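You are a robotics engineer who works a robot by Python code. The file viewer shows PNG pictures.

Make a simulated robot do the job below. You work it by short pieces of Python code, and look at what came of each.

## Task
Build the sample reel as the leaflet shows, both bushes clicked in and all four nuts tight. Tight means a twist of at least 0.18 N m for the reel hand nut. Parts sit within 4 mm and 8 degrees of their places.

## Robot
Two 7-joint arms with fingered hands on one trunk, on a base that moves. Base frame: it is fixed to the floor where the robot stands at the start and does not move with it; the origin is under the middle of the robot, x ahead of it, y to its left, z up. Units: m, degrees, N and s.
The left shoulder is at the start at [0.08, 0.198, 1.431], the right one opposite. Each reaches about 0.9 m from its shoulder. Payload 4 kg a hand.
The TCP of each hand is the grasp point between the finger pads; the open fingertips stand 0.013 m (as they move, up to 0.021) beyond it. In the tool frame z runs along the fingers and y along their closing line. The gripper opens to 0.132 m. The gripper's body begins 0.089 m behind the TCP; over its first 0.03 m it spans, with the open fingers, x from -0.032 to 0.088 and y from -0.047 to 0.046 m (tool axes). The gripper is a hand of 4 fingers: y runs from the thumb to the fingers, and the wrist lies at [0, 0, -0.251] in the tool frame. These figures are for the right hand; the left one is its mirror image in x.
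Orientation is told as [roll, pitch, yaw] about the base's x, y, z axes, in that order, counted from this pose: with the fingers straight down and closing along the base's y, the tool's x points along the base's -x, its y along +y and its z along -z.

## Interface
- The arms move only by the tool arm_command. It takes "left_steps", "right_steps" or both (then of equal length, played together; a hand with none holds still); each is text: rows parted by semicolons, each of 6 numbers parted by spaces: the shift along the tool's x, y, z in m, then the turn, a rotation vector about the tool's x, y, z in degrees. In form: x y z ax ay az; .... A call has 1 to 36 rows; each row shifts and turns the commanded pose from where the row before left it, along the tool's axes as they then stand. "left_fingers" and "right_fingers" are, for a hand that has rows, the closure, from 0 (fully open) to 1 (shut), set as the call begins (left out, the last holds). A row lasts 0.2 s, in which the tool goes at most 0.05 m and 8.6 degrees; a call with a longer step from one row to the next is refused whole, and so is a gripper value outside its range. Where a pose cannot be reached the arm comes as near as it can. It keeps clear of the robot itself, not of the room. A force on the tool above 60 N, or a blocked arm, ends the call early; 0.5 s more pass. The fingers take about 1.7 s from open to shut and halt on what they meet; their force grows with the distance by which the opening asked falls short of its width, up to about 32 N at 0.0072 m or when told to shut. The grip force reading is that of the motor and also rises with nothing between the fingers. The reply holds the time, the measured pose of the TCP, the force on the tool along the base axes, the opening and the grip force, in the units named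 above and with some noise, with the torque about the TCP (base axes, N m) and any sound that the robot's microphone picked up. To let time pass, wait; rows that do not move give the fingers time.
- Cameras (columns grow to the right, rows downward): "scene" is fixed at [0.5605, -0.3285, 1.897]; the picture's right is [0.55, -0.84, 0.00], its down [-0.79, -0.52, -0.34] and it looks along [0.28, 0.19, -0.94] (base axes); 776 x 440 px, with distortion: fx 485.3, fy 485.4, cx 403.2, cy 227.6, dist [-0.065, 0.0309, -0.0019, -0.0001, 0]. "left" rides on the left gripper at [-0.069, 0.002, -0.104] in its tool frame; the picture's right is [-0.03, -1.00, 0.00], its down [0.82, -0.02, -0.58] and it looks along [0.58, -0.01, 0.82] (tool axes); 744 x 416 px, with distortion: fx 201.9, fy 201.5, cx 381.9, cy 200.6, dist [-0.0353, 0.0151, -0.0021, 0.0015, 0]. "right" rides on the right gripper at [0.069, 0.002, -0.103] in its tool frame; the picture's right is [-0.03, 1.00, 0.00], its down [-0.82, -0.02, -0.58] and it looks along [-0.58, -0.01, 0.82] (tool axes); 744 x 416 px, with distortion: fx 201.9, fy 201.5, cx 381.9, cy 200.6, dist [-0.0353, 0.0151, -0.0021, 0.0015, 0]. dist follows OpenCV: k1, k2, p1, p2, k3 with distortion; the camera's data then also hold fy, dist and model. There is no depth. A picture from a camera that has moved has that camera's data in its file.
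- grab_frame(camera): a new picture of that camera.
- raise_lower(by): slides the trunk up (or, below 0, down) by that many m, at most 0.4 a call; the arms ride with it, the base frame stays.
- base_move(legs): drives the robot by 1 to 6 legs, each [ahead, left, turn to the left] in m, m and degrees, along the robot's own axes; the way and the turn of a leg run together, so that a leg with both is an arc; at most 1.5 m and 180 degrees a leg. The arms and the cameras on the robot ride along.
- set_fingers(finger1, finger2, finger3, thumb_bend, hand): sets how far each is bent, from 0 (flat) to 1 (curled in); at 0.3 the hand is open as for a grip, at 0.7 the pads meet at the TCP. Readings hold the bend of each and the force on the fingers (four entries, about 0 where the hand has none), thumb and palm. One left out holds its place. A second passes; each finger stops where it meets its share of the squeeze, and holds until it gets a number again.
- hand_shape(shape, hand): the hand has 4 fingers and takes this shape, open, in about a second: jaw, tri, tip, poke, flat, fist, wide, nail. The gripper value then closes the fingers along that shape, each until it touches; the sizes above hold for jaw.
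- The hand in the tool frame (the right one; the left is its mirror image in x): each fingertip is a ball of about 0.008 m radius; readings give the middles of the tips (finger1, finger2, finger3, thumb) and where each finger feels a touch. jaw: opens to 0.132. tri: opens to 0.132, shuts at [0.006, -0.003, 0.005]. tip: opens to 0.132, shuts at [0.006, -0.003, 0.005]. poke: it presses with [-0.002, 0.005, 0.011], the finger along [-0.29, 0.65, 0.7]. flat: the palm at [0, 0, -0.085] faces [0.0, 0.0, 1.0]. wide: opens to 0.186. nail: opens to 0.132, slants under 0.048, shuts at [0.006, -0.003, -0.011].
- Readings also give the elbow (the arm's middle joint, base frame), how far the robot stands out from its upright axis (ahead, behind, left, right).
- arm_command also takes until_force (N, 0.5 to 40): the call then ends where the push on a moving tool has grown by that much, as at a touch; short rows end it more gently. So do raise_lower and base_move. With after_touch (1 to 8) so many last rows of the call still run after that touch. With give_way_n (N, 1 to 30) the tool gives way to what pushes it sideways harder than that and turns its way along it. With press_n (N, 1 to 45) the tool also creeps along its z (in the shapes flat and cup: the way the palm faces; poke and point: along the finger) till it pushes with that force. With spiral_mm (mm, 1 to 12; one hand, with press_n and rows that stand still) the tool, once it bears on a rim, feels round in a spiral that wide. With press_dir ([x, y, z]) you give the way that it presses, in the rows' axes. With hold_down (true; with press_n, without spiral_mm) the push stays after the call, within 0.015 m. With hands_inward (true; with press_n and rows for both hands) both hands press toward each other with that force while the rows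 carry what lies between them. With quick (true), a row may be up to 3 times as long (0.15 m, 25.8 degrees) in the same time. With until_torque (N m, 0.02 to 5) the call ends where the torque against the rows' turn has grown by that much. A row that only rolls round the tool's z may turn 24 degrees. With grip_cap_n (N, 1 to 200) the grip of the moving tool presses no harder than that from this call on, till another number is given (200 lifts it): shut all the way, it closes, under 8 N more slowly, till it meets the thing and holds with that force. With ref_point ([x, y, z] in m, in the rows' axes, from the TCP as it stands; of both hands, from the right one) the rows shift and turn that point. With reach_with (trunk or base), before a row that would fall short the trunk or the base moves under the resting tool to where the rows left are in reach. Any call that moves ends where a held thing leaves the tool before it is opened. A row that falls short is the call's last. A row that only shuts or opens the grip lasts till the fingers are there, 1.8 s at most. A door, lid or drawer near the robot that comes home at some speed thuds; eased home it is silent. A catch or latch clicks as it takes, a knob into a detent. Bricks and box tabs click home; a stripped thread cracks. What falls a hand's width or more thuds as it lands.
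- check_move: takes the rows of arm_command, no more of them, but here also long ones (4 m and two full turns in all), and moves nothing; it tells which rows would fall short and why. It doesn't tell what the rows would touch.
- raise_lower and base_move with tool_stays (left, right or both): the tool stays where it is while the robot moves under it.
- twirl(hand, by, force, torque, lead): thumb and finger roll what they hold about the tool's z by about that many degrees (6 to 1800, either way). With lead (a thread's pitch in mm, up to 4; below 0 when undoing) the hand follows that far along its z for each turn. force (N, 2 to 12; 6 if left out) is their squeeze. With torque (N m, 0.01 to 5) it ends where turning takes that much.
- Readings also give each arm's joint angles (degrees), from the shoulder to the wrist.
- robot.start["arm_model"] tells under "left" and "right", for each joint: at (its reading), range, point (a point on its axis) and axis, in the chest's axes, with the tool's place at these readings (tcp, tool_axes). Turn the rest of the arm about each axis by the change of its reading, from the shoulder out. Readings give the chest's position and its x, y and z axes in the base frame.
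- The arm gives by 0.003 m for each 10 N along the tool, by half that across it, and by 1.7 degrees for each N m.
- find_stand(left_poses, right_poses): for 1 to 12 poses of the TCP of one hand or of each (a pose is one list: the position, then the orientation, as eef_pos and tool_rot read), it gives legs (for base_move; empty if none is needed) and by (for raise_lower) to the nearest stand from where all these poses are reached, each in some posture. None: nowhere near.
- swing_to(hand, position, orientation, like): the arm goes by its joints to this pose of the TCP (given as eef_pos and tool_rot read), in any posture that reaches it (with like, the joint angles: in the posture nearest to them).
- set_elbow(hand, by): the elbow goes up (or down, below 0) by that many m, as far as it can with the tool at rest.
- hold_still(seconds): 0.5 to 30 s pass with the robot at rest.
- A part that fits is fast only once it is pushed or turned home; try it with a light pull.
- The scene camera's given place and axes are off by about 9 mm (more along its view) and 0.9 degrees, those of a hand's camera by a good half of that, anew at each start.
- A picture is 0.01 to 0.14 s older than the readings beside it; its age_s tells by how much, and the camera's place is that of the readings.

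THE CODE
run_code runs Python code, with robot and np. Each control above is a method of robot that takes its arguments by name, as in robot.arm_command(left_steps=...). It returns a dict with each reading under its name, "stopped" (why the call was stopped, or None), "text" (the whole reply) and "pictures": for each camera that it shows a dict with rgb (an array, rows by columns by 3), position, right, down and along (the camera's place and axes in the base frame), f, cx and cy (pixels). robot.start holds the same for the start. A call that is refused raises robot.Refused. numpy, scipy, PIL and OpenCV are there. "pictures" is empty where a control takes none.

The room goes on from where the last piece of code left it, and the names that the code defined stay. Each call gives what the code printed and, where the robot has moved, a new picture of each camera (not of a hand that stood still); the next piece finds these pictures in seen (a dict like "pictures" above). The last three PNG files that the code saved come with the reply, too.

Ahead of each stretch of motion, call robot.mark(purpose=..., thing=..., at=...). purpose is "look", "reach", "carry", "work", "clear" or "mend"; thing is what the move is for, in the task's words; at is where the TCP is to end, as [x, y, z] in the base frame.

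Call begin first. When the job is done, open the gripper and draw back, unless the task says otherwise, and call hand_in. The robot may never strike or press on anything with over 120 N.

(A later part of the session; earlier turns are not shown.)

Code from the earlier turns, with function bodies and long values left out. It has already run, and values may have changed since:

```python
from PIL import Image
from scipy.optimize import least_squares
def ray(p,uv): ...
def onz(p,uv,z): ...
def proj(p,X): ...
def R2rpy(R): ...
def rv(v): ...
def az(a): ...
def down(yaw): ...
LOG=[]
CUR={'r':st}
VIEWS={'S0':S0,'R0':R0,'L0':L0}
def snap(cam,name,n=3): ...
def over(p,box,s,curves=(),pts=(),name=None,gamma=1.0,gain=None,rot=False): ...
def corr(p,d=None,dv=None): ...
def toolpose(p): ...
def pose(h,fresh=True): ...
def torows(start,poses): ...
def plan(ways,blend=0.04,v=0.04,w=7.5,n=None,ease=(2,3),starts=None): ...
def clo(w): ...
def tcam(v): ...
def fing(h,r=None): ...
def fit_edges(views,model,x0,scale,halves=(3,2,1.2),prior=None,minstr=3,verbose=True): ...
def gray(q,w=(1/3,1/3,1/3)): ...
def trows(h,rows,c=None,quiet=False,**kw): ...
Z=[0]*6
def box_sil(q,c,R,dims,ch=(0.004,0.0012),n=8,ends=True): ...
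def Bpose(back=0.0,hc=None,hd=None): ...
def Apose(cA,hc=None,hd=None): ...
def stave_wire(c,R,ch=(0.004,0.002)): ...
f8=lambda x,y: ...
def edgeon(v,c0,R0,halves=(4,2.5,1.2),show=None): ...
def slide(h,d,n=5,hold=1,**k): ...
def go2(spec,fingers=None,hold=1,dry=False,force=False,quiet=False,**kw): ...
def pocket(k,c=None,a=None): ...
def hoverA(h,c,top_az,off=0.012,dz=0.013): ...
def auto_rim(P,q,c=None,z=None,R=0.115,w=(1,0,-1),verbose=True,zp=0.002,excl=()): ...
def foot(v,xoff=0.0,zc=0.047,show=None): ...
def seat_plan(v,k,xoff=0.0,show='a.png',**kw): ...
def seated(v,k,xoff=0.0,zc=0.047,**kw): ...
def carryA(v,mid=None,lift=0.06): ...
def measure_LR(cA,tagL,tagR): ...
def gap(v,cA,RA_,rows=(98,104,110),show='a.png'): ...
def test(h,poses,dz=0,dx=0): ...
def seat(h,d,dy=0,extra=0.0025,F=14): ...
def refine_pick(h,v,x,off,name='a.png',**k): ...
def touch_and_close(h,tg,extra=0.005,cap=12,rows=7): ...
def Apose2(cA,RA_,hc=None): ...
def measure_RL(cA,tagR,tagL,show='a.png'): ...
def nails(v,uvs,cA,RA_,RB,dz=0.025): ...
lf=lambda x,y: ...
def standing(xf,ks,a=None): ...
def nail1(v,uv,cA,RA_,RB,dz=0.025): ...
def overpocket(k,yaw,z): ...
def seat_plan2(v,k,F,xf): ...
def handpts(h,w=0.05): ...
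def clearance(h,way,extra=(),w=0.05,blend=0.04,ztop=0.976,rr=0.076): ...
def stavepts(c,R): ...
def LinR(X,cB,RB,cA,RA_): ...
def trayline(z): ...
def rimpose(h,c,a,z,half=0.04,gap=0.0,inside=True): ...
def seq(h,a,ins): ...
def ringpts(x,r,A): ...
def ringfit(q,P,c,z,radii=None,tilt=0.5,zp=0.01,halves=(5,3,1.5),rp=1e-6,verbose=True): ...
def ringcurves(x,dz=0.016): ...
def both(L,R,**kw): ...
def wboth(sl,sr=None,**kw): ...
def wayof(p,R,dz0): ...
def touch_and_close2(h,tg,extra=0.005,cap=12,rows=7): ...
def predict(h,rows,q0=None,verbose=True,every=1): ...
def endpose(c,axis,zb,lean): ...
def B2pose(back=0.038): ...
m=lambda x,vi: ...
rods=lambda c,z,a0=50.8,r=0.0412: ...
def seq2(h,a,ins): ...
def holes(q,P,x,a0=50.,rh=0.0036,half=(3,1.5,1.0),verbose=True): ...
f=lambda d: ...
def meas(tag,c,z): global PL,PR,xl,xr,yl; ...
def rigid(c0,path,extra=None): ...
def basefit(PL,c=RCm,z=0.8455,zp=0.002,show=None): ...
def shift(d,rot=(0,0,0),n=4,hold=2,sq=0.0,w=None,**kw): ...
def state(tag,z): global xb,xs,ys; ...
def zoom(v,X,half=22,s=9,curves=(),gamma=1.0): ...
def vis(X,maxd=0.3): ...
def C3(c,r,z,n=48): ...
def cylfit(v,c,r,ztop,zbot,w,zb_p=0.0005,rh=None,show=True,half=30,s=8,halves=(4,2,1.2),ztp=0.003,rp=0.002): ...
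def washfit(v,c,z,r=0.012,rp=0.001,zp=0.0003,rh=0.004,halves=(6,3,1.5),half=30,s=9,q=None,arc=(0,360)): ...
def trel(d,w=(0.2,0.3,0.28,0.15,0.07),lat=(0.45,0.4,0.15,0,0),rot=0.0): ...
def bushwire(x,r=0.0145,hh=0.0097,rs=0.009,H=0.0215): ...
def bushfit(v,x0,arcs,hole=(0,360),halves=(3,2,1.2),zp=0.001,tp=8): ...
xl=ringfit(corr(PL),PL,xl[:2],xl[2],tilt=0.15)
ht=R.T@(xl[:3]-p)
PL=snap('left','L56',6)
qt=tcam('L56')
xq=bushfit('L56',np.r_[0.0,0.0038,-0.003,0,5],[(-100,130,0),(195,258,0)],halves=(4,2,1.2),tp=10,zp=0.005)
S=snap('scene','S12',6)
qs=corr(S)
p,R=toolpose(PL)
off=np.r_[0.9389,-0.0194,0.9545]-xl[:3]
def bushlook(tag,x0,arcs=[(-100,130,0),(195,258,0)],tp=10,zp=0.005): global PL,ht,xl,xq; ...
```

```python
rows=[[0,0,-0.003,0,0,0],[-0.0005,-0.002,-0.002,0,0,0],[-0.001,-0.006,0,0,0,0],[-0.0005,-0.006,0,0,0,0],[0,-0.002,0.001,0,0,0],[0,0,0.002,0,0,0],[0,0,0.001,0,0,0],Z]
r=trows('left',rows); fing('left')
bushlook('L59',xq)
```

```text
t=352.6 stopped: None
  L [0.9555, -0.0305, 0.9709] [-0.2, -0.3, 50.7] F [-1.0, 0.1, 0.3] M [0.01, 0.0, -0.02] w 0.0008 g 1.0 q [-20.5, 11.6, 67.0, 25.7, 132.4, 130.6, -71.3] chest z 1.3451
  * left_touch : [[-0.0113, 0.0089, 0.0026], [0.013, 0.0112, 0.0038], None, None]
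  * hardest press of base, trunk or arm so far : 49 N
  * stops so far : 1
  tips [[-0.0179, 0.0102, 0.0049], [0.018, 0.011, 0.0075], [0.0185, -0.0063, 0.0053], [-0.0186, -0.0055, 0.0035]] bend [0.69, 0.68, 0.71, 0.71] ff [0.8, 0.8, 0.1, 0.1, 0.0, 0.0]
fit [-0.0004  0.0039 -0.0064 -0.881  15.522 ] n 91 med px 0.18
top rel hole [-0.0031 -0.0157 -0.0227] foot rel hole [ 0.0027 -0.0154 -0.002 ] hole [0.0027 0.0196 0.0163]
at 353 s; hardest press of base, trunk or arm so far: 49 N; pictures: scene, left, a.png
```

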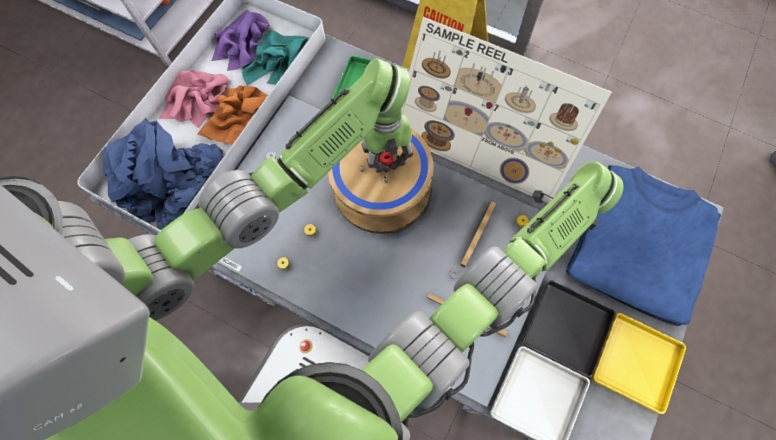

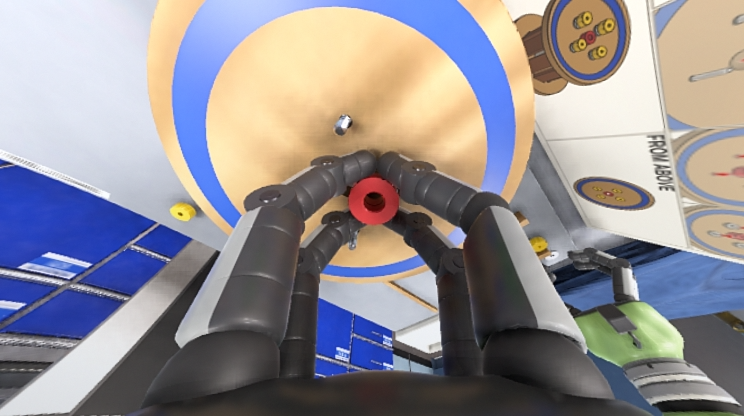

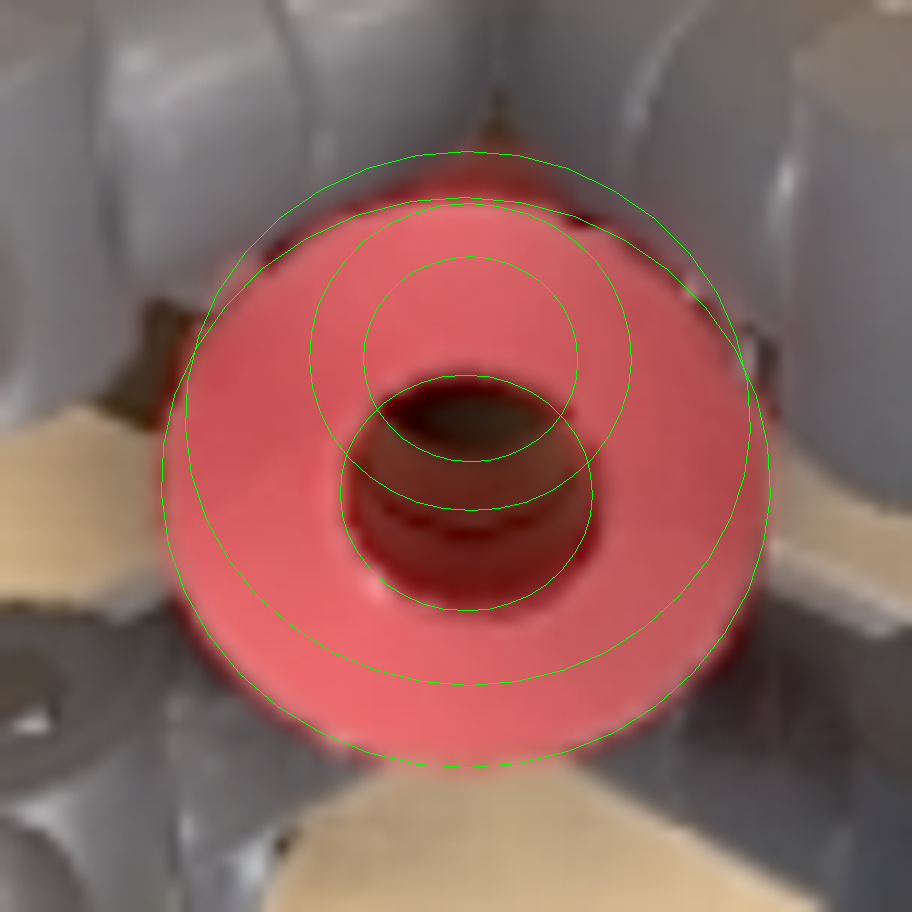

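```python
r=trows('left',[Z,Z,Z,[0.001,0.001,-0.001,0,0,0],[0.0015,0.0015,-0.003,0,0,0],[0.001,0.001,-0.003,0,0,0],Z],c=clo(0.030))
bushlook('L60',np.r_[0.0,0.0,0.0015,0,0],arcs=[(-85,85,0),(95,265,0.0097)],tp=3,zp=0.003)
```

```text
t=355.2 stopped: None
  L [0.9514, -0.0314, 0.9771] [-0.2, -0.3, 50.5] F [0.8, 0.1, 0.0] M [0.05, 0.0, 0.0] w 0.0301 g 0.0 q [-20.8, 10.4, 69.0, 25.8, 131.4, 132.1, -72.1] chest z 1.3451
  * hardest press of base, trunk or arm so far : 49 N
  * stops so far : 1
  tips [[-0.0184, 0.0225, 0.0055], [0.0177, 0.0235, 0.0053], [0.0182, -0.0224, 0.005], [-0.0178, -0.0222, 0.0042]] bend [0.61, 0.61, 0.61, 0.61] ff [0.1, 0.0, 0.1, 0.0, 0.0, 0.0]
fit [-0.0062  0.0018 -0.0012  2.1732 39.132 ] n 72 med px 0.63
top rel hole [-0.0054 -0.0155 -0.0242] foot rel hole [ 0.0082 -0.0162 -0.0075] hole [-0.0007  0.0173  0.023 ]
at 355 s; hardest press of base, trunk or arm so far: 49 N; pictures: scene, left, a.png
```

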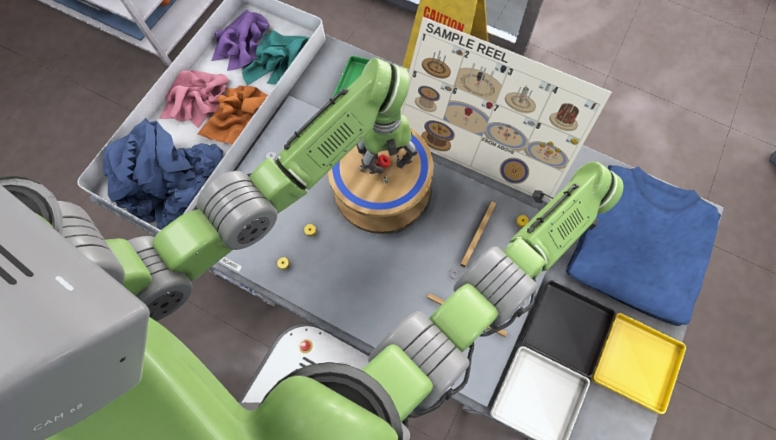

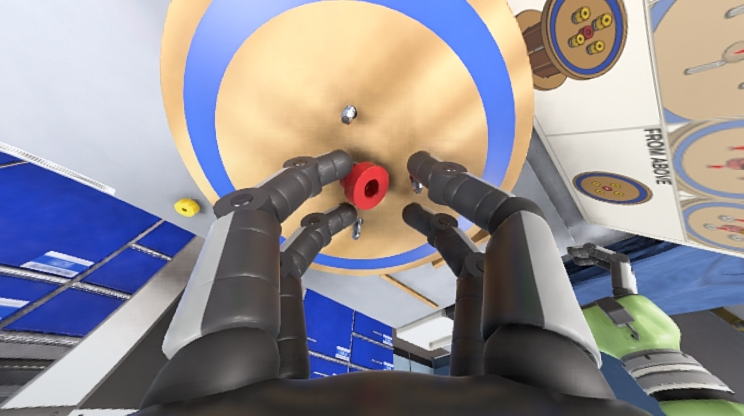

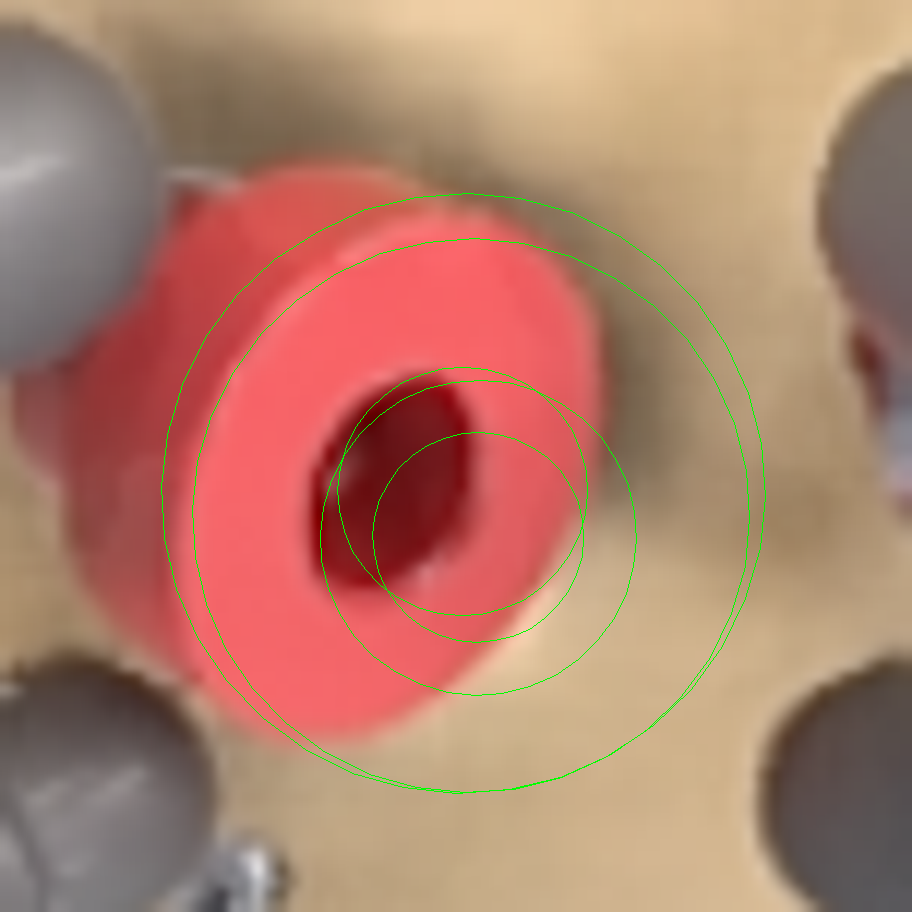

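```python
PL=snap('left','L60',8); qt=tcam('L60')
x0=np.r_[onz(qt,np.array([371.0,188.0]),0.009),-45,5]
def bushfit2(v,x0,arcs,halves=(4,2,1.2),zp=0.005,tp=20):
    qt=tcam(v); P=VIEWS[v]
    def m(x,vi):
        R=rv([x[3],x[4],0]); f=lambda r_,z,A:np.array([x[:3]+R@(r_*az(a)+[0,0,z]) for a in A])
        if vi==0: return [(f(0.0145,z,np.arange(a,b,6.)),0) for a,b,z in arcs]
        if vi==1: return [(f(0.006,0,np.arange(0,360,10.)),0)]
        return [(f(0.0145,0,np.arange(60,150,6.)),0)]
    return fit_edges([(qt,gray(P,(1,-1,0))),(qt,gray(P,(1,0,0))),(qt,gray(P,(1,0.5,0.5)))],m,x0,[.001]*3+[1,1],halves=halves,prior=[.005,.005,zp,tp,tp])
xq=bushfit2('L60',x0,[(-165,10,0),(40,90,0.0097),(150,180,0.0097)])
over(qt,(320,145,420,235),10,bushwire(xq)+[C3(ht,0.0097,ht[2])],name='a.png',gamma=0.8)
ax=rv([xq[3],xq[4],0])[:,2]; print('axis',ax,'tilt',np.degrees(np.arccos(ax[2])),'top rel hole',xq[:3]-ht,'foot rel hole',xq[:3]+0.0215*ax-ht)
S=snap('scene','S13',8); qs=corr(S); p,R=toolpose(PL); off=np.r_[0.9389,-0.0194,0.9545]-xl[:3]
over(qs,(362,140,404,182),20,[p+off+c@R.T for c in bushwire(xq)]+[C3([0.9389,-0.0194],0.0098,0.9545)],name='b.png')
```

```text
fit [ -0.0009   0.0053   0.0078 -42.7909   3.6558] n 100 med px 0.17
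axis [0.058  0.6788 0.732 ] tilt 42.94674221508594 top rel hole [-0.0001 -0.0121 -0.0152] foot rel hole [0.0011 0.0025 0.0005]
at 355 s; hardest press of base, trunk or arm so far: 49 N; pictures: a.png, b.png
```

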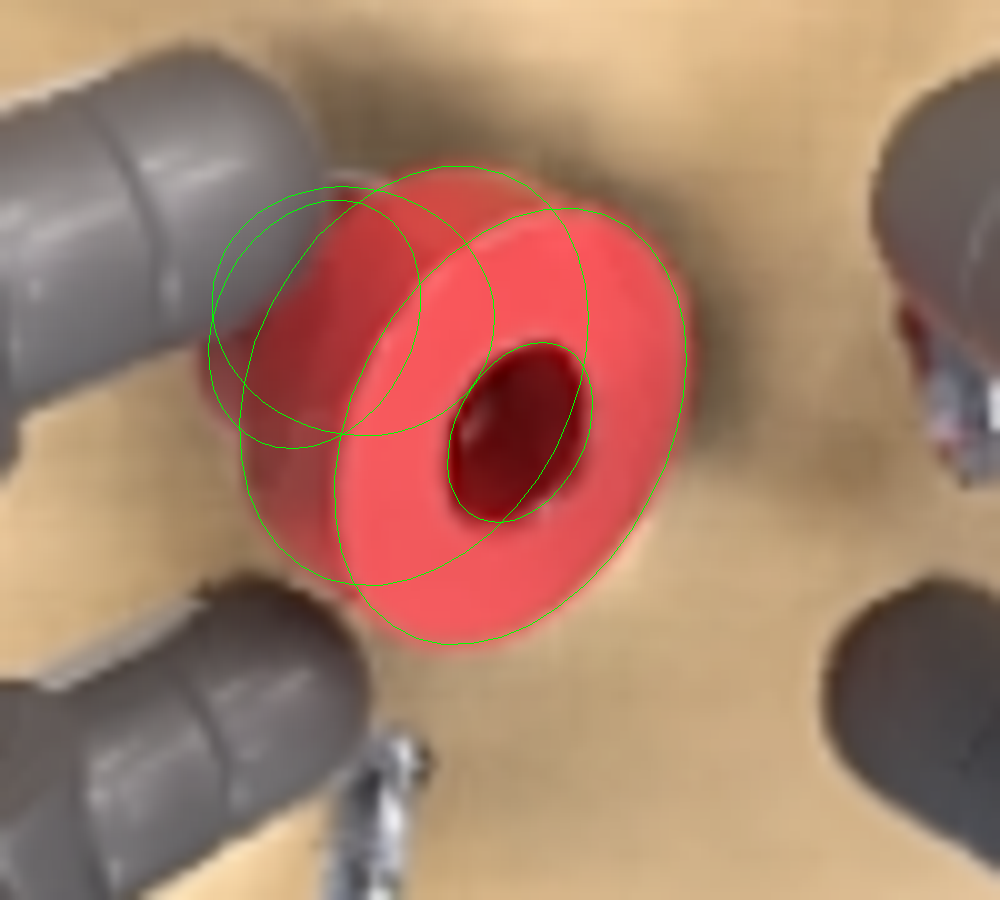

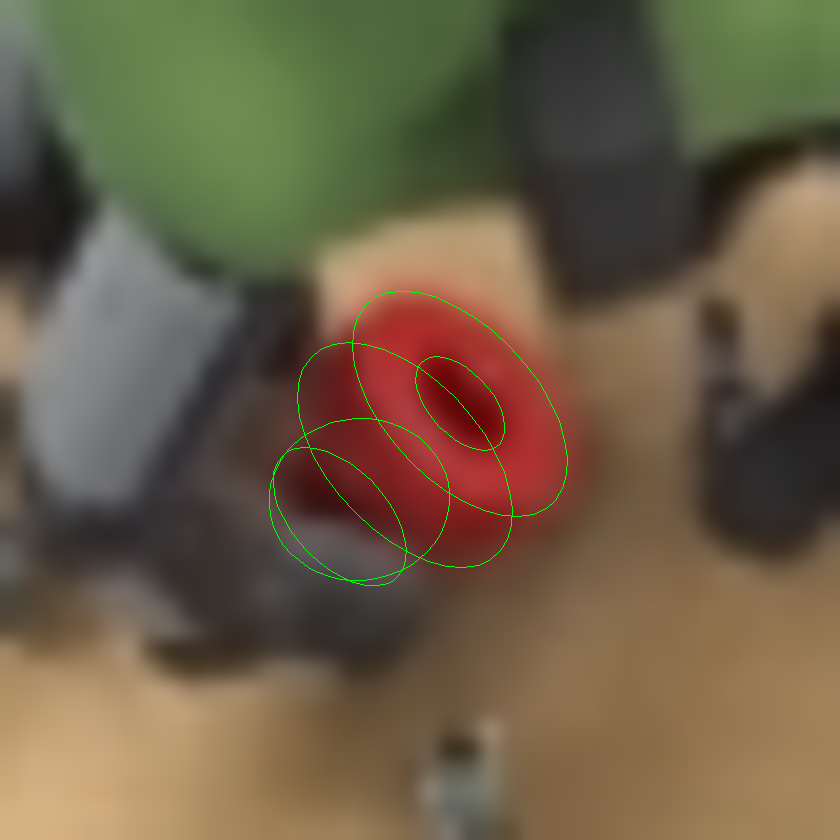

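```python
import inspect
PL=snap('left','L61',5); S=snap('scene','S14',3)
qt=tcam('L61'); u_=proj(qt,xq[:3])
Image.fromarray(PL['rgb'].astype(np.uint8)).resize((1488,832),Image.BICUBIC).save('b.png')
over(qt,(u_[0]-70,u_[1]-60,u_[0]+70,u_[1]+60),7,bushwire(xq),name='a.png',gamma=0.7)
Image.fromarray(S['rgb'].astype(np.uint8)).resize((1552,880),Image.BICUBIC).save('c.png')
print({k:v for k,v in CUR['r'].items() if k not in('pictures','text')})
print(xq,ht,xl)
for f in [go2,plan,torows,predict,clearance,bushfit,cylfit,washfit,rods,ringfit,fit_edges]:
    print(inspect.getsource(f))
```

```text
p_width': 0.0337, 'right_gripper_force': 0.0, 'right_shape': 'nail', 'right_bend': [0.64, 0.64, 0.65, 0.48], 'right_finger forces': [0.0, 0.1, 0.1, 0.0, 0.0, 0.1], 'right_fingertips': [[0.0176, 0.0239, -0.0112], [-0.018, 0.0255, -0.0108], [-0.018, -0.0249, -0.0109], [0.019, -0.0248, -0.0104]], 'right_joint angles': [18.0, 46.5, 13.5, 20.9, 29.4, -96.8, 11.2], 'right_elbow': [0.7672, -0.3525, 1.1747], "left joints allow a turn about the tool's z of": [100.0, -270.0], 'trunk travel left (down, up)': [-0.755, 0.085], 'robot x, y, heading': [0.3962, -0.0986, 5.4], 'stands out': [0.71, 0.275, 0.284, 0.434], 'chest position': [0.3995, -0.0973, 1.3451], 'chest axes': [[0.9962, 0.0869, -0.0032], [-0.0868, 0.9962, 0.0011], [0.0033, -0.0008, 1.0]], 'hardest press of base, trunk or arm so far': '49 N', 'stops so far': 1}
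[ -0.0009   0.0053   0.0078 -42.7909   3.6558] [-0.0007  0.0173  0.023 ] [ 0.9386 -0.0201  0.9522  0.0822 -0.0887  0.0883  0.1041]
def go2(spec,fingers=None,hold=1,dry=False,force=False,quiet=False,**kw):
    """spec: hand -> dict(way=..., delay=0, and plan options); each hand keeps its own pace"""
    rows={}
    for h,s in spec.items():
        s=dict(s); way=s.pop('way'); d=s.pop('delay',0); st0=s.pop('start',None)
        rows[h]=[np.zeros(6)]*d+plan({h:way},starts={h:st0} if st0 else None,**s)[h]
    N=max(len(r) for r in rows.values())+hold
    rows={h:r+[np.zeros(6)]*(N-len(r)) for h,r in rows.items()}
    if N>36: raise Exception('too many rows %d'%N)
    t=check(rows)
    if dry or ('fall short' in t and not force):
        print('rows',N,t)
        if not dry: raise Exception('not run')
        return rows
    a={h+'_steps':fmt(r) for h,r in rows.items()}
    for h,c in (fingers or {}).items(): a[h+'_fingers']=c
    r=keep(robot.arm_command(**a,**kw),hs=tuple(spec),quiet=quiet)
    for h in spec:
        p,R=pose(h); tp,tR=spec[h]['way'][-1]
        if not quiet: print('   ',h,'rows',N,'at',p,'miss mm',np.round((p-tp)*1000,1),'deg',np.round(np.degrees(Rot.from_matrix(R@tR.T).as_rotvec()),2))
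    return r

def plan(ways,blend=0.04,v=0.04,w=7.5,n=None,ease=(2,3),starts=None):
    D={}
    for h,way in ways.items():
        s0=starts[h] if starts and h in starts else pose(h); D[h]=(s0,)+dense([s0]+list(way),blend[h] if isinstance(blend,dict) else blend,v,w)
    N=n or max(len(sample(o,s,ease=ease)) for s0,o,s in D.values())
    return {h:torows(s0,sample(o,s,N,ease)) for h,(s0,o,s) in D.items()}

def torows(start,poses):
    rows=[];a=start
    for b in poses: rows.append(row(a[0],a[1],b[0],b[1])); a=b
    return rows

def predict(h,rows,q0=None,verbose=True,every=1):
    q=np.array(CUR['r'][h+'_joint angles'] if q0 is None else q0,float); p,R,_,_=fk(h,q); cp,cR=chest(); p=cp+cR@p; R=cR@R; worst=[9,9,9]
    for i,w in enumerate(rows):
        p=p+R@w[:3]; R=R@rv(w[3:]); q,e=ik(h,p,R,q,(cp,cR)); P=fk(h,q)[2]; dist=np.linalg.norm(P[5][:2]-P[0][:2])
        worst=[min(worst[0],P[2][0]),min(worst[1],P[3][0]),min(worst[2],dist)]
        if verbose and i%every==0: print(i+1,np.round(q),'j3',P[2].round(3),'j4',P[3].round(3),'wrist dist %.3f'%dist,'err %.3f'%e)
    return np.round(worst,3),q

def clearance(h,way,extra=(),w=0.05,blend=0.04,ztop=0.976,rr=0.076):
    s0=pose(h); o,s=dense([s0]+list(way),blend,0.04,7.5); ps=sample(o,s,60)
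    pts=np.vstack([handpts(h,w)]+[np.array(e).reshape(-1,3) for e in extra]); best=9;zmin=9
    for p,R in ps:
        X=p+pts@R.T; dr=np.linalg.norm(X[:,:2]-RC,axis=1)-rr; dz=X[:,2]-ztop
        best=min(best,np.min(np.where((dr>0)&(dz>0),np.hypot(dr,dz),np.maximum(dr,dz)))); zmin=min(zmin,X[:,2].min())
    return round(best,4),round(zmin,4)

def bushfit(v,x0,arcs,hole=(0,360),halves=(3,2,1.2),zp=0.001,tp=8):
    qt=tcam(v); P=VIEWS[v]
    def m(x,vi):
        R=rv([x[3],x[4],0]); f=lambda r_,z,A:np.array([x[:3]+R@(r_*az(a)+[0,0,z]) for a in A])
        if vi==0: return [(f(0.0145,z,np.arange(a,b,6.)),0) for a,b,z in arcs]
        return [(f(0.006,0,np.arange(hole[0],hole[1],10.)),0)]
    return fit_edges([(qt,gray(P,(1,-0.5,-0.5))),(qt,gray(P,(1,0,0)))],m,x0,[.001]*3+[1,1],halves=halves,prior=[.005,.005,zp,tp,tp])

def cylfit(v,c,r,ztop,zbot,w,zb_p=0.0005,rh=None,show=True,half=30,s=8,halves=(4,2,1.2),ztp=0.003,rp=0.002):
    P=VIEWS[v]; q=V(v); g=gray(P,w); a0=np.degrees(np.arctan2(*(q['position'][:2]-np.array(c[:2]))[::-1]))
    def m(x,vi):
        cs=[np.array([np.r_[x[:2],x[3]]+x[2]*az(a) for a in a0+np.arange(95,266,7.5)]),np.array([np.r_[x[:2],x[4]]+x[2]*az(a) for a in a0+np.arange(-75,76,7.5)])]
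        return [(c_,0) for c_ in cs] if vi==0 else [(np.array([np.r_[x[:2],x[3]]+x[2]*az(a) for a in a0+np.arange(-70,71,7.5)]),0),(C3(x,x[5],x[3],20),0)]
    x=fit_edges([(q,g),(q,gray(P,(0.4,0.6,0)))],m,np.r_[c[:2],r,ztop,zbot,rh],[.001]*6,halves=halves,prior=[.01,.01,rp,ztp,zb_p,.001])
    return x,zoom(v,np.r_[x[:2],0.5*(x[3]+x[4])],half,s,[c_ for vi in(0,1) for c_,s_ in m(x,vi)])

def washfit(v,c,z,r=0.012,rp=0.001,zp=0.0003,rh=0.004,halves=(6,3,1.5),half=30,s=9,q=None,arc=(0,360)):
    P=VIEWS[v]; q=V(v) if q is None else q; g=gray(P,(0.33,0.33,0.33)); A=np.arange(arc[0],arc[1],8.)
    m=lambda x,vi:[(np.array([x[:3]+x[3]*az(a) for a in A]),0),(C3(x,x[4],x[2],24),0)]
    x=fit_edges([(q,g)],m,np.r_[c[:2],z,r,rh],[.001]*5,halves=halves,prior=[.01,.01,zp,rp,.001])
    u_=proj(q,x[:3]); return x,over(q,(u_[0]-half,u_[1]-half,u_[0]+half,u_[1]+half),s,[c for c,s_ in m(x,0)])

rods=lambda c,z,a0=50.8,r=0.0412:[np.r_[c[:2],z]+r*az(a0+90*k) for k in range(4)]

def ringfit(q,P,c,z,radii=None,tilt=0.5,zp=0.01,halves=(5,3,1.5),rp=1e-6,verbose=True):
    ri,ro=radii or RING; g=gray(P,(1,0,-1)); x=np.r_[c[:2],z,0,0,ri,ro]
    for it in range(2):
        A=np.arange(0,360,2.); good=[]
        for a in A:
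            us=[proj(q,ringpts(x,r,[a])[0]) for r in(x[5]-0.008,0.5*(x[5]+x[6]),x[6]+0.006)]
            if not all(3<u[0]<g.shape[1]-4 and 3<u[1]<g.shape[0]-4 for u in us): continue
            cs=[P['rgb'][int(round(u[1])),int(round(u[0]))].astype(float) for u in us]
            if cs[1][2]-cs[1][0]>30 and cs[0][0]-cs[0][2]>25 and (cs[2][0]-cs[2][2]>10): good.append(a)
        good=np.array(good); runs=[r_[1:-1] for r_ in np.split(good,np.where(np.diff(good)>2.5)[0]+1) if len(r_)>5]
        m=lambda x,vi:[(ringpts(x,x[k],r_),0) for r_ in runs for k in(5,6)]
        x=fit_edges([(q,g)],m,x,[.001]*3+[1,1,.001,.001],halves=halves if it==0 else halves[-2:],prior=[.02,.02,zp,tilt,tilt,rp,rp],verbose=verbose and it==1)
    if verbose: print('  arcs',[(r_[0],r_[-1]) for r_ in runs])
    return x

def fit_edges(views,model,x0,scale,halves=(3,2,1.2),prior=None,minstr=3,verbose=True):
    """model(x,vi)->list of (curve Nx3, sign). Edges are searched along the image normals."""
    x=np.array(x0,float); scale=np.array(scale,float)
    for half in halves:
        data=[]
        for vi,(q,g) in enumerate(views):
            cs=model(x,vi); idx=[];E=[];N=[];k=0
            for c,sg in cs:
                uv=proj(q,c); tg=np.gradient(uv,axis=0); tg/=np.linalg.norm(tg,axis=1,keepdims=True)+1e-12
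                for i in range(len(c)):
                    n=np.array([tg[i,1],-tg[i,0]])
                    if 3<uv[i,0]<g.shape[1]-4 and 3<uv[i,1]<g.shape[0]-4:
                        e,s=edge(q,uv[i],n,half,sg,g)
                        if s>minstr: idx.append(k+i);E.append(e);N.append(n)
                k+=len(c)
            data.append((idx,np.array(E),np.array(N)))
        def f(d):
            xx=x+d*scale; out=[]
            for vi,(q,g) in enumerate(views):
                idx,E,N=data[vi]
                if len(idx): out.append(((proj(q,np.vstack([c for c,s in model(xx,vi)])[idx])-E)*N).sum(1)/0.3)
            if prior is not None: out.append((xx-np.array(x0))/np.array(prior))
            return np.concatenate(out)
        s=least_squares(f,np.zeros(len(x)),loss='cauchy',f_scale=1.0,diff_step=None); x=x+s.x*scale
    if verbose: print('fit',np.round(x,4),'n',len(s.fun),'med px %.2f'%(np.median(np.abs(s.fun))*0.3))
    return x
at 355 s; hardest press of base, trunk or arm so far: 49 N; pictures: b.png, a.png, c.png
```

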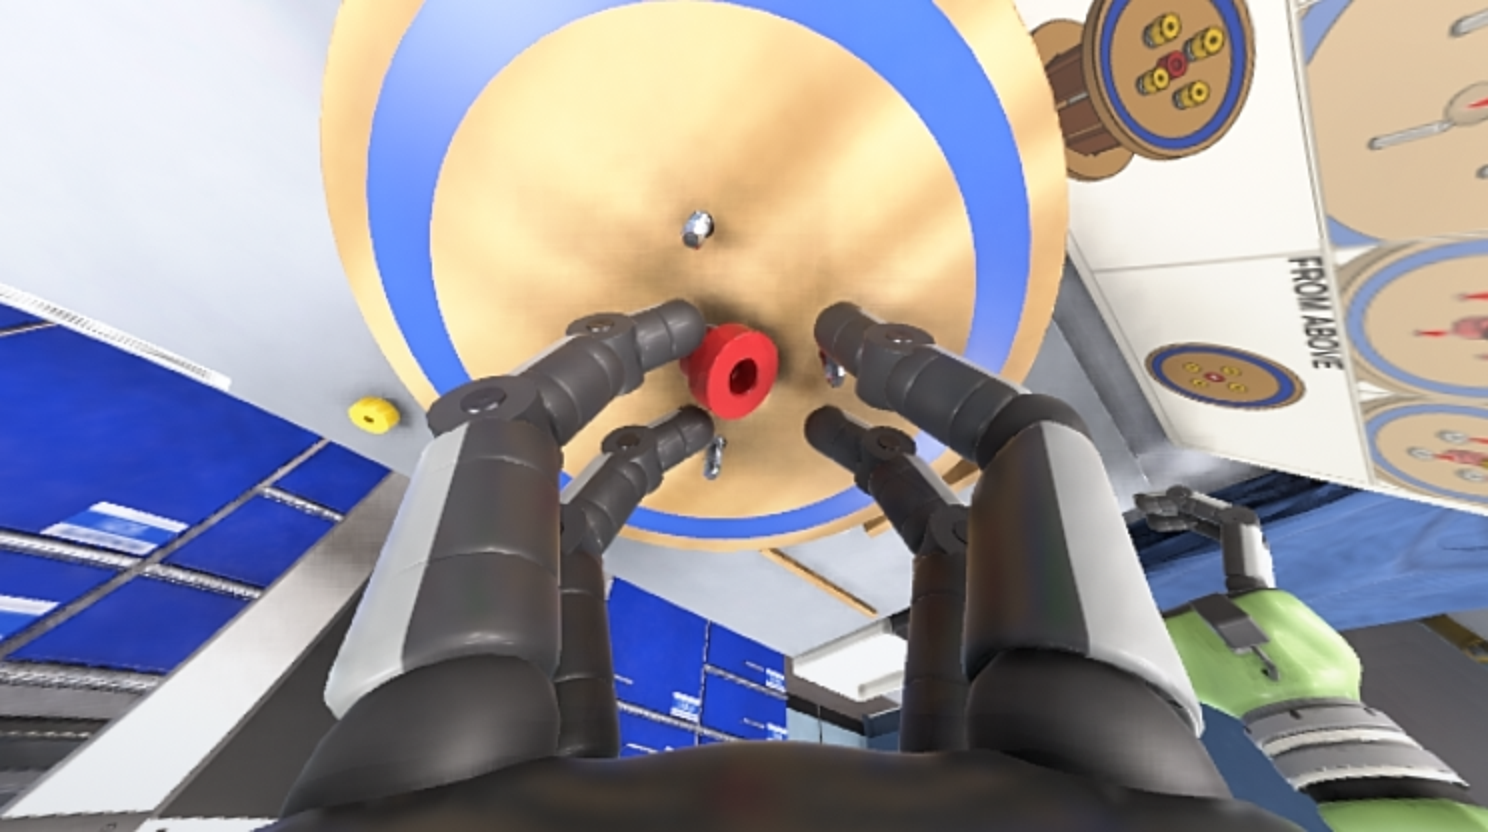

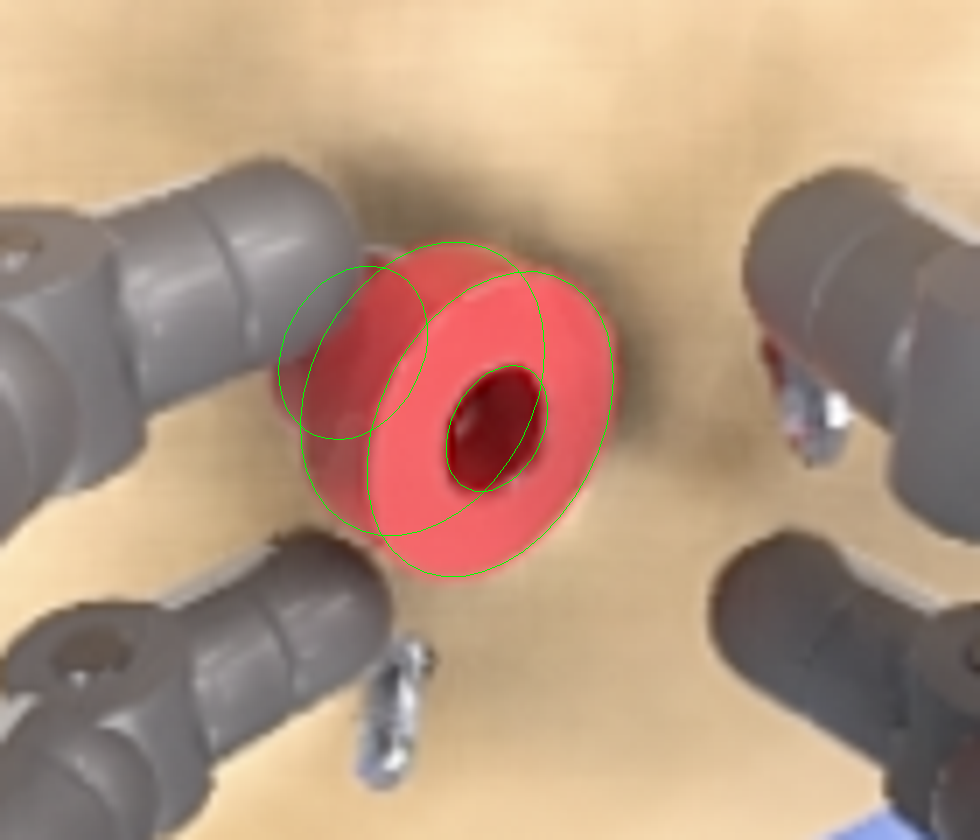

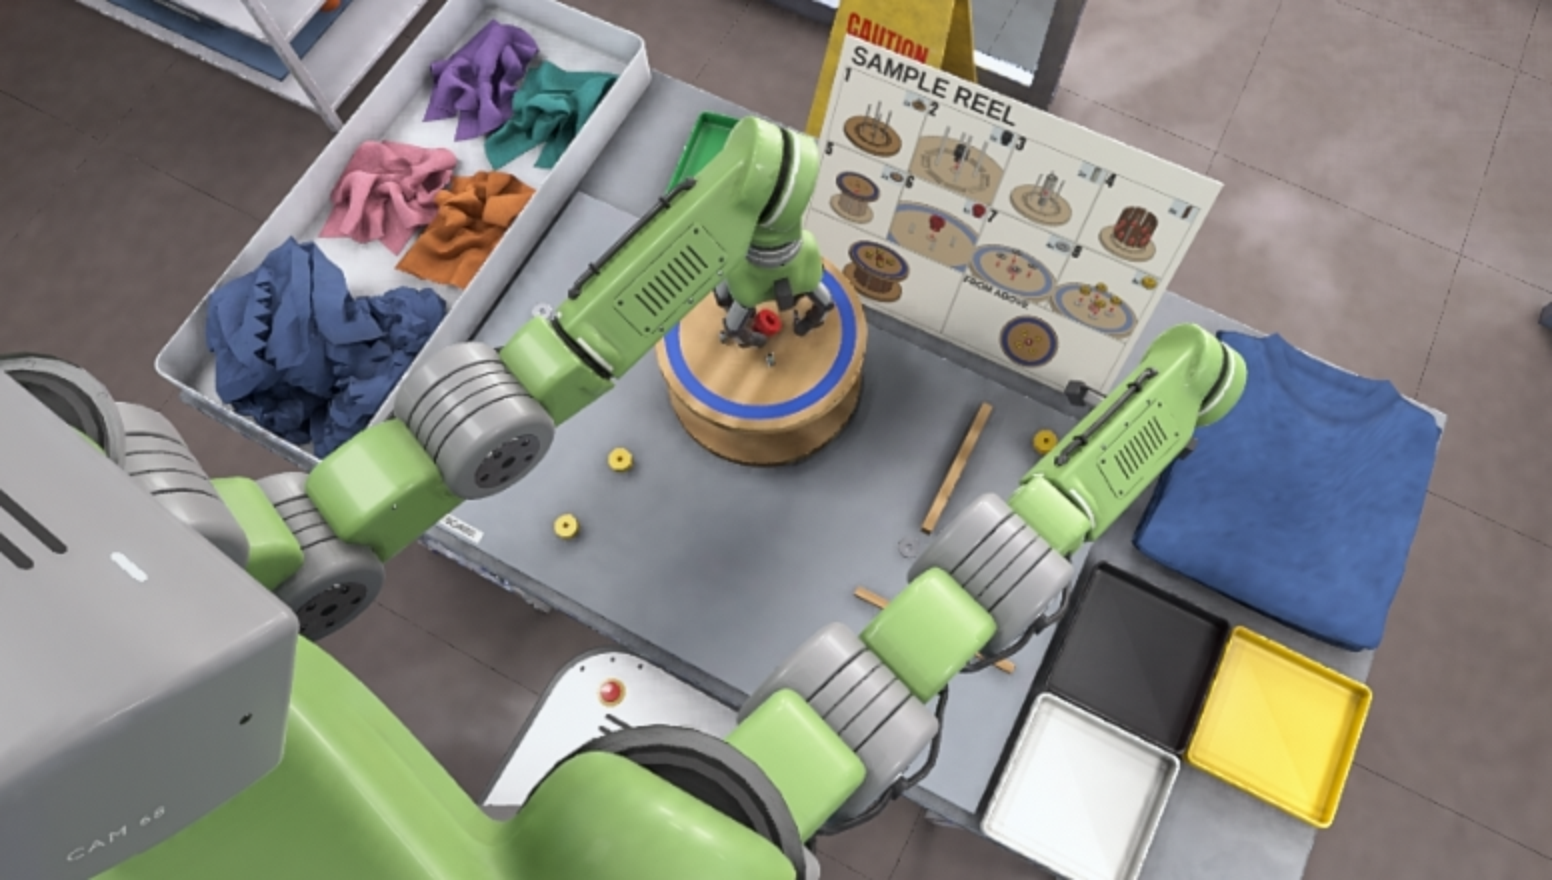

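```python
qt=tcam('L61')
def onx(q,uv,x):
    d=ray(q,np.array(uv,float)) if 'ray' in globals() else None
    t=(x-q['position'][0])/d[0]; return q['position']+t*d
print('ray' in globals())
try:
    for n,uv,x in [('tipA',(684/2,321/2),-0.018),('dipA',(597/2,324/2),-0.029),('pipA',(483/2,402/2),-0.029),('tipB',(838/2,325/2),-0.018),('dipB',(900/2,335/2),-0.029),('dipC',(622/2,443/2),0.007),('dipD',(888/2,441/2),0.007)]:
        print(n,onx(qt,(uv[0]-0.25,uv[1]-0.25),x))
except Exception as e: print(e)
r=CUR['r']; print({k:v for k,v in r.items() if k.startswith('left')})
for i,r in enumerate(LOG):
    if 'snap' in r.get('text',''): print(i,r['text'][:1500])
```

```text
True
tipA [[-0.018   0.0512 -0.0495]]
dipA [[-0.029   0.0402 -0.0605]]
pipA [[-0.029   0.0402 -0.0605]]
tipB [[-0.018   0.0512 -0.0495]]
dipB [[-0.029   0.0402 -0.0605]]
dipC [[ 0.007   0.0762 -0.0245]]
dipD [[ 0.007   0.0762 -0.0245]]
{'left_eef_pos': [0.9514, -0.0314, 0.9771], 'left_tool_rot': [-0.2, -0.3, 50.5], 'left_contact_force': [0.8, 0.1, 0.0], 'left_moment': [0.05, 0.0, 0.0], 'left_grip_width': 0.0301, 'left_gripper_force': 0.0, 'left_shape': 'jaw', 'left_bend': [0.61, 0.61, 0.61, 0.61], 'left_finger forces': [0.1, 0.0, 0.1, 0.0, 0.0, 0.0], 'left_fingertips': [[-0.0184, 0.0225, 0.0055], [0.0177, 0.0235, 0.0053], [0.0182, -0.0224, 0.005], [-0.0178, -0.0222, 0.0042]], 'left_joint angles': [-20.8, 10.4, 69.0, 25.8, 131.4, 132.1, -72.1], 'left_elbow': [0.6531, 0.0521, 1.187], "left joints allow a turn about the tool's z of": [100.0, -270.0]}
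8 clock: 29.0
left_eef_pos: [0.8749, 0.2029, 0.9617]
left_tool_rot: [0.0, 0.1, 172.7]
left_contact_force: [-0.3, 0.0, -0.2]
left_moment: [0.02, -0.02, 0.0]
left_grip_width: 0.0598
left_gripper_force: 0.0
left_shape: jaw
left_bend: [0.52, 0.52, 0.52, 0.51]
left_finger forces: [0.0, 0.1, 0.0, 0.0, 0.0, 0.0]
left_fingertips: [[-0.0187, 0.0384, 0.005], [0.0177, 0.0385, 0.005], [0.0177, -0.0375, 0.0052], [-0.0186, -0.0378, 0.0052]]
left_joint angles: [7.3, 19.9, 13.5, 75.7, 126.2, 139.7, 16.7]
left_elbow: [0.5778, 0.1378, 1.1498]
right_eef_pos: [0.9357, -0.0246, 0.8798]
right_tool_rot: [-0.4, 77.0, -130.3]
right_contact_force: [1.5, 1.1, 3.6]
right_moment: [0.03, -0.04, -0.05]
right_grip_width: 0.1191
right_gripper_force: 5.7
right_shape: fingers
right_bend: [0.35, 0.62, 0.62, 0.36]
right_finger forces: [0.0, 5.8, 5.3, 0.0, 0.2, 0.0]
right_fingertips: [[0.0178, 0.0644, 0.0063], [-0.0177, 0.0185, 0.0088], [-0.0175, -0.0197, 0.0085], [0.0185, -0.0692, 0.0055]]
right_touch: [-, [-0.0187, 0.0147, 0.0083], [-0.0182, -0.0148, 0.0097], -]
right_joint angles: [-8.4, 5.9, 7.8, 49.6, 115.5, -43.1, -16.1]
right_elbow: [0.5238, -0.2694, 1.1054]
right joints allow a turn about the tool's z of: [210.0, -150.0]
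trunk travel left (down, up): [-0.837, 0.003]
robot x, y, heading: [0.3395, -0.0995, 5.0]
stands out: [0.664, 0.275, 0.334, 0.275]
chest position: [0.3432, -0.1005, 1.426]
chest axes: [[0.9964, 0.0848, -0.0017], [-0.0848, 0.9964, -0.0004], [0.0017, 0.0005, 1.0]]
heard: snap
at 355 s; hardest press of base, trunk or arm so far: 49 N; pictures: none, as the robot has not moved
```

```python
def onx(q,uv,x):
    f=lambda yz:proj(q,np.r_[x,yz])-np.array(uv,float)
    return np.r_[x,least_squares(f,[0,0.0],x_scale=0.01).x]
for n,uv,x in [('tipA',(684/2,321/2),-0.018),('dipA',(597/2,324/2),-0.029),('pipA',(483/2,402/2),-0.029),('tipB',(838/2,325/2),-0.018),('dipB',(900/2,335/2),-0.029),('dipC',(622/2,443/2),0.007),('dipD',(888/2,441/2),0.007)]:
    print(n,onx(qt,(uv[0]-0.25,uv[1]-0.25),x))
for i in range(0,12):
    r=LOG[i]; print(i,r['clock'],r['stopped'],r['right_eef_pos'],r['right_tool_rot'],r['right_contact_force'],r['right_bend'],r['right_finger forces'],r.get('right_touch'))
```

```text
tipA [-0.018   0.0228  0.0109]
dipA [-0.029   0.0375 -0.0153]
pipA [-0.029   0.0466 -0.0458]
tipB [-0.018  -0.0224  0.0092]
dipB [-0.029  -0.0302 -0.0194]
dipC [ 0.007   0.0387 -0.0151]
dipD [ 0.007  -0.0361 -0.0136]
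0 3.0 None [0.7418, -0.3288, 1.0374] [0.0, 0.1, 4.9] [0.6, -0.7, -0.6] [0.3, 0.3, 0.3, 0.3] [0.0, 0.1, 0.1, 0.0, 0.0, 0.0] None
1 8.8 None [0.7409, -0.3272, 1.0394] [0.0, 0.0, 4.9] [0.0, -0.5, 0.6] [0.3, 0.3, 0.3, 0.3] [0.0, 0.0, 0.0, 0.0, 0.1, 0.0] None
2 16.8 None [0.6335, 0.0856, 0.9301] [0.0, 70.2, -92.2] [0.5, 0.9, -0.1] [0.3, 0.29, 0.3, 0.3] [0.1, 0.0, 0.0, 0.0, 0.1, 0.1] None
3 18.5 None [0.6346, 0.1084, 0.8764] [-0.1, 70.2, -92.2] [0.4, 0.2, 0.1] [0.55, 0.55, 0.55, 0.54] [0.0, 0.1, 0.0, 0.0, 0.0, 0.0] None
4 19.6 None [0.6354, 0.1065, 0.8779] [-0.1, 70.1, -92.1] [-0.6, -1.1, 4.1] [0.36, 0.62, 0.62, 0.36] [0.0, 5.2, 6.1, 0.1, 0.1, 0.0] [None, [-0.0177, 0.0142, 0.0076], [-0.0181, -0.0127, 0.01], None]
5 20.7 None [0.6353, 0.1029, 0.8756] [-0.1, 70.1, -92.1] [-0.3, -2.0, 4.8] [0.35, 0.62, 0.61, 0.36] [0.1, 4.9, 6.2, 0.0, 0.1, 0.1] [None, [-0.0192, 0.0141, 0.0084], [-0.0182, -0.0138, 0.0103], None]
6 24.6 None [0.9374, -0.0223, 1.032] [0.9, 69.8, -128.9] [-0.3, -0.2, -1.6] [0.35, 0.62, 0.61, 0.36] [0.0, 5.4, 5.3, 0.0, 0.1, 0.0] [None, [-0.0192, 0.0141, 0.0087], [-0.018, -0.0135, 0.0097], None]
7 26.9 None [0.9344, -0.024, 0.9033] [-0.9, 76.7, -130.7] [0.6, 0.6, -1.7] [0.35, 0.62, 0.61, 0.36] [0.0, 5.5, 5.5, 0.0, 0.0, 0.0] [None, [-0.0195, 0.0138, 0.0083], [-0.0182, -0.0144, 0.0095], None]
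8 29.0 None [0.9357, -0.0246, 0.8798] [-0.4, 77.0, -130.3] [1.5, 1.1, 3.6] [0.35, 0.62, 0.62, 0.36] [0.0, 5.8, 5.3, 0.0, 0.2, 0.0] [None, [-0.0187, 0.0147, 0.0083], [-0.0182, -0.0148, 0.0097], None]
9 30.1 None [0.9347, -0.0241, 0.8798] [-0.9, 76.7, -130.8] [0.7, 1.4, -1.3] [0.35, 0.62, 0.61, 0.36] [0.0, 5.1, 5.4, 0.0, 0.0, 0.1] [None, [-0.0188, 0.0141, 0.0094], [-0.0184, -0.0144, 0.01], None]
10 31.2 None [0.9338, -0.024, 0.8832] [-1.0, 76.6, -130.8] [-0.5, 0.3, -5.5] [0.35, 0.62, 0.61, 0.36] [0.0, 5.3, 5.2, 0.0, 0.0, 0.0] [None, [-0.0194, 0.0137, 0.0087], [-0.0188, -0.0138, 0.0099], None]
11 31.9 None [0.9344, -0.0246, 0.8803] [-0.8, 76.6, -130.7] [-1.0, -1.8, -3.5] [0.35, 0.62, 0.62, 0.36] [0.1, 5.6, 5.2, 0.0, 0.0, 0.0] [None, [-0.0198, 0.0143, 0.0092], [-0.0181, -0.0149, 0.0098], None]
at 355 s; hardest press of base, trunk or arm so far: 49 N; pictures: none, as the robot has not moved
```

```python
p,R=toolpose(VIEWS['L61'])
ax=R@(rv([xq[3],xq[4],0])@[0,0,1.0]); top=p+R@xq[:3]; HOLE=p+R@ht
G=top+0.0038*ax; yawG=np.degrees(np.arctan2(ax[1],ax[0])); print('ax',ax,'G',G,'hole',HOLE,'yaw',yawG)
PAIR={'left':np.array([-0.018,0,0.005]),'right':np.array([0.018,0,0.005])}
Rg=down(yawG); pg=G-Rg@PAIR['left']
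way=[(p+[0,0,0.022],down(50.5+8)),(pg+[0,0,0.028],down(yawG-6)),(pg+[0,0,0.018],Rg)]
rows=go2({'left':dict(way=way,blend=0.008)},dry=True)
print(predict('left',rows['left'],every=4))
P_=p.copy();R_=R.copy()
for w_ in rows['left']:
    P_=P_+R_@w_[:3]; R_=R_@rv(w_[3:]); print(P_.round(4),np.round(R2rpy(R_),1))
```

```text
ax [-0.5566  0.3884 -0.7344] G [ 0.9458 -0.0262  0.9647] hole [ 0.9386 -0.0201  0.9522] yaw 145.08870962537628
rows 17 every row is in reach
1 [-21.  11.  70.  26. 131. 133. -71.] j3 [ 0.108  0.187 -0.165] j4 [ 0.268  0.126 -0.157] wrist dist 0.506 err 0.000
5 [-21.  13.  67.  29. 127. 139. -49.] j3 [ 0.113  0.184 -0.164] j4 [ 0.274  0.124 -0.157] wrist dist 0.510 err 0.000
9 [-21.  15.  62.  34. 124. 143. -23.] j3 [ 0.119  0.182 -0.162] j4 [ 0.279  0.122 -0.165] wrist dist 0.513 err 0.000
13 [-21.  17.  56.  39. 122. 146.   3.] j3 [ 0.124  0.18  -0.16 ] j4 [ 0.284  0.119 -0.175] wrist dist 0.517 err 0.000
17 [-21.  18.  53.  42. 122. 146.  13.] j3 [ 0.126  0.18  -0.16 ] j4 [ 0.285  0.119 -0.183] wrist dist 0.518 err 0.000
(array([0.108, 0.268, 0.506]), array([-20.8909,  17.5369,  52.5366,  41.8651, 121.7356, 145.7182,  12.6185]))
[ 0.9514 -0.0318  0.9818] [-0.1 -0.3 52.9]
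[ 0.9515 -0.0318  0.9932] [-0.  -0.1 57.6]
[ 0.9522 -0.0322  0.9955] [-0.  -0.  64.7]
[ 0.953  -0.0326  0.9964] [-0.  -0.  71.8]
[ 0.9537 -0.033   0.9969] [-0.  -0.  78.8]
[ 0.9545 -0.0334  0.9972] [-0.  -0.  85.9]
[ 0.9553 -0.0338  0.9974] [-0. -0. 93.]
[ 0.9561 -0.0342  0.9975] [  0.   0. 100.]
[ 0.957  -0.0346  0.9975] [  0.    0.  107.1]
[ 0.9577 -0.0351  0.9974] [  0.    0.  114.2]
[ 0.9585 -0.0355  0.9971] [  0.    0.  121.2]
[ 0.9593 -0.0359  0.9966] [  0.    0.  128.3]
[ 0.96   -0.0362  0.9956] [  0.    0.  135.4]
[ 0.9605 -0.0365  0.994 ] [  0.    0.  140.5]
[ 0.9606 -0.0365  0.9899] [  0.    0.  143.8]
[ 0.9606 -0.0365  0.9877] [  0.    0.  145.1]
[ 0.9606 -0.0365  0.9877] [  0.    0.  145.1]
at 355 s; hardest press of base, trunk or arm so far: 49 N; pictures: scene
```

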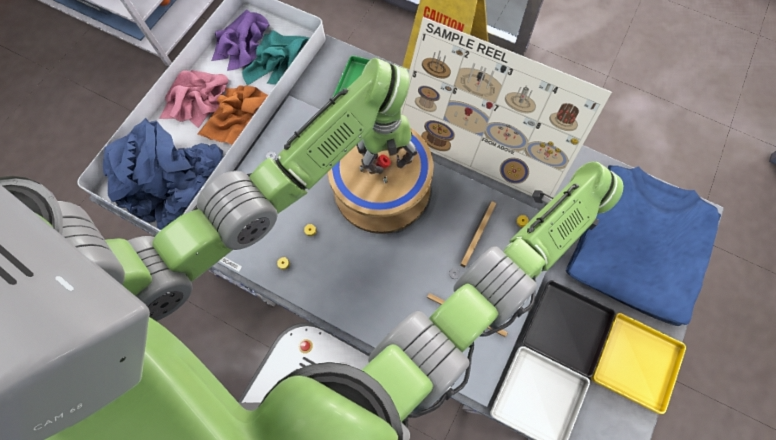

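```python
robot.mark(purpose="mend",thing="red bush",at=[round(float(v),4) for v in pg])
way=[(p+[0,0,0.024],down(50.5+6)),(pg+[0,0,0.030],down(yawG-6)),(pg+[0,0,0.018],Rg)]
r=go2({'left':dict(way=way,blend=0.008)},fingers={'left':clo(0.038)}); assert not r['stopped']; fing('left')
PL=snap('left','L62',5); p,R=toolpose(PL); qt=tcam('L62')
a_t=R.T@ax; t_t=R.T@(top-p)
def rotxy(a):
    k=np.cross([0,0,1.0],a); return np.degrees(np.arcsin(np.linalg.norm(k)))*k[:2]/np.linalg.norm(k)
x0=np.r_[t_t,rotxy(a_t)]; print(x0)
xl=ringfit(corr(PL),PL,xl[:2],xl[2],tilt=0.15,verbose=True); ht=R.T@(xl[:3]-p); print('ht',ht)
u_=proj(qt,x0[:3]); over(qt,(u_[0]-55,u_[1]-45,u_[0]+55,u_[1]+45),9,bushwire(x0)+[C3(ht,0.0097,ht[2],36)],name='a.png',gamma=0.7)
```

```text
t=358.9 stopped: None
  L [0.96, -0.0371, 0.989] [-0.1, 0.0, 145.0] F [-0.3, -0.4, 0.7] M [0.02, 0.02, 0.0] w 0.0373 g 0.1 q [-21.0, 18.0, 51.3, 43.0, 120.6, 146.9, 11.7] chest z 1.3451
  * hardest press of base, trunk or arm so far : 49 N
  * stops so far : 1
    left rows 17 at [ 0.959  -0.037   0.9887] miss mm [-1.6 -0.5  1.1] deg [0.15 0.17 0.06]
  tips [[-0.0181, 0.027, 0.0055], [0.0178, 0.0273, 0.005], [0.0182, -0.0265, 0.0063], [-0.0186, -0.0266, 0.0052]] bend [0.59, 0.58, 0.59, 0.58] ff [0.0, 0.0, 0.1, 0.0, 0.0, 0.1]
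[ -0.0143  -0.0013   0.0213   0.0195 -42.5197]
fit [ 0.9384 -0.0206  0.9524  0.1205  0.1935  0.0883  0.1041] n 141 med px 0.14
  arcs [(np.float64(36.0), np.float64(88.0)), (np.float64(204.0), np.float64(248.0)), (np.float64(308.0), np.float64(340.0))]
ht [-0.0261 -0.0017  0.0365]
at 359 s; hardest press of base, trunk or arm so far: 49 N; pictures: scene, left, a.png
```

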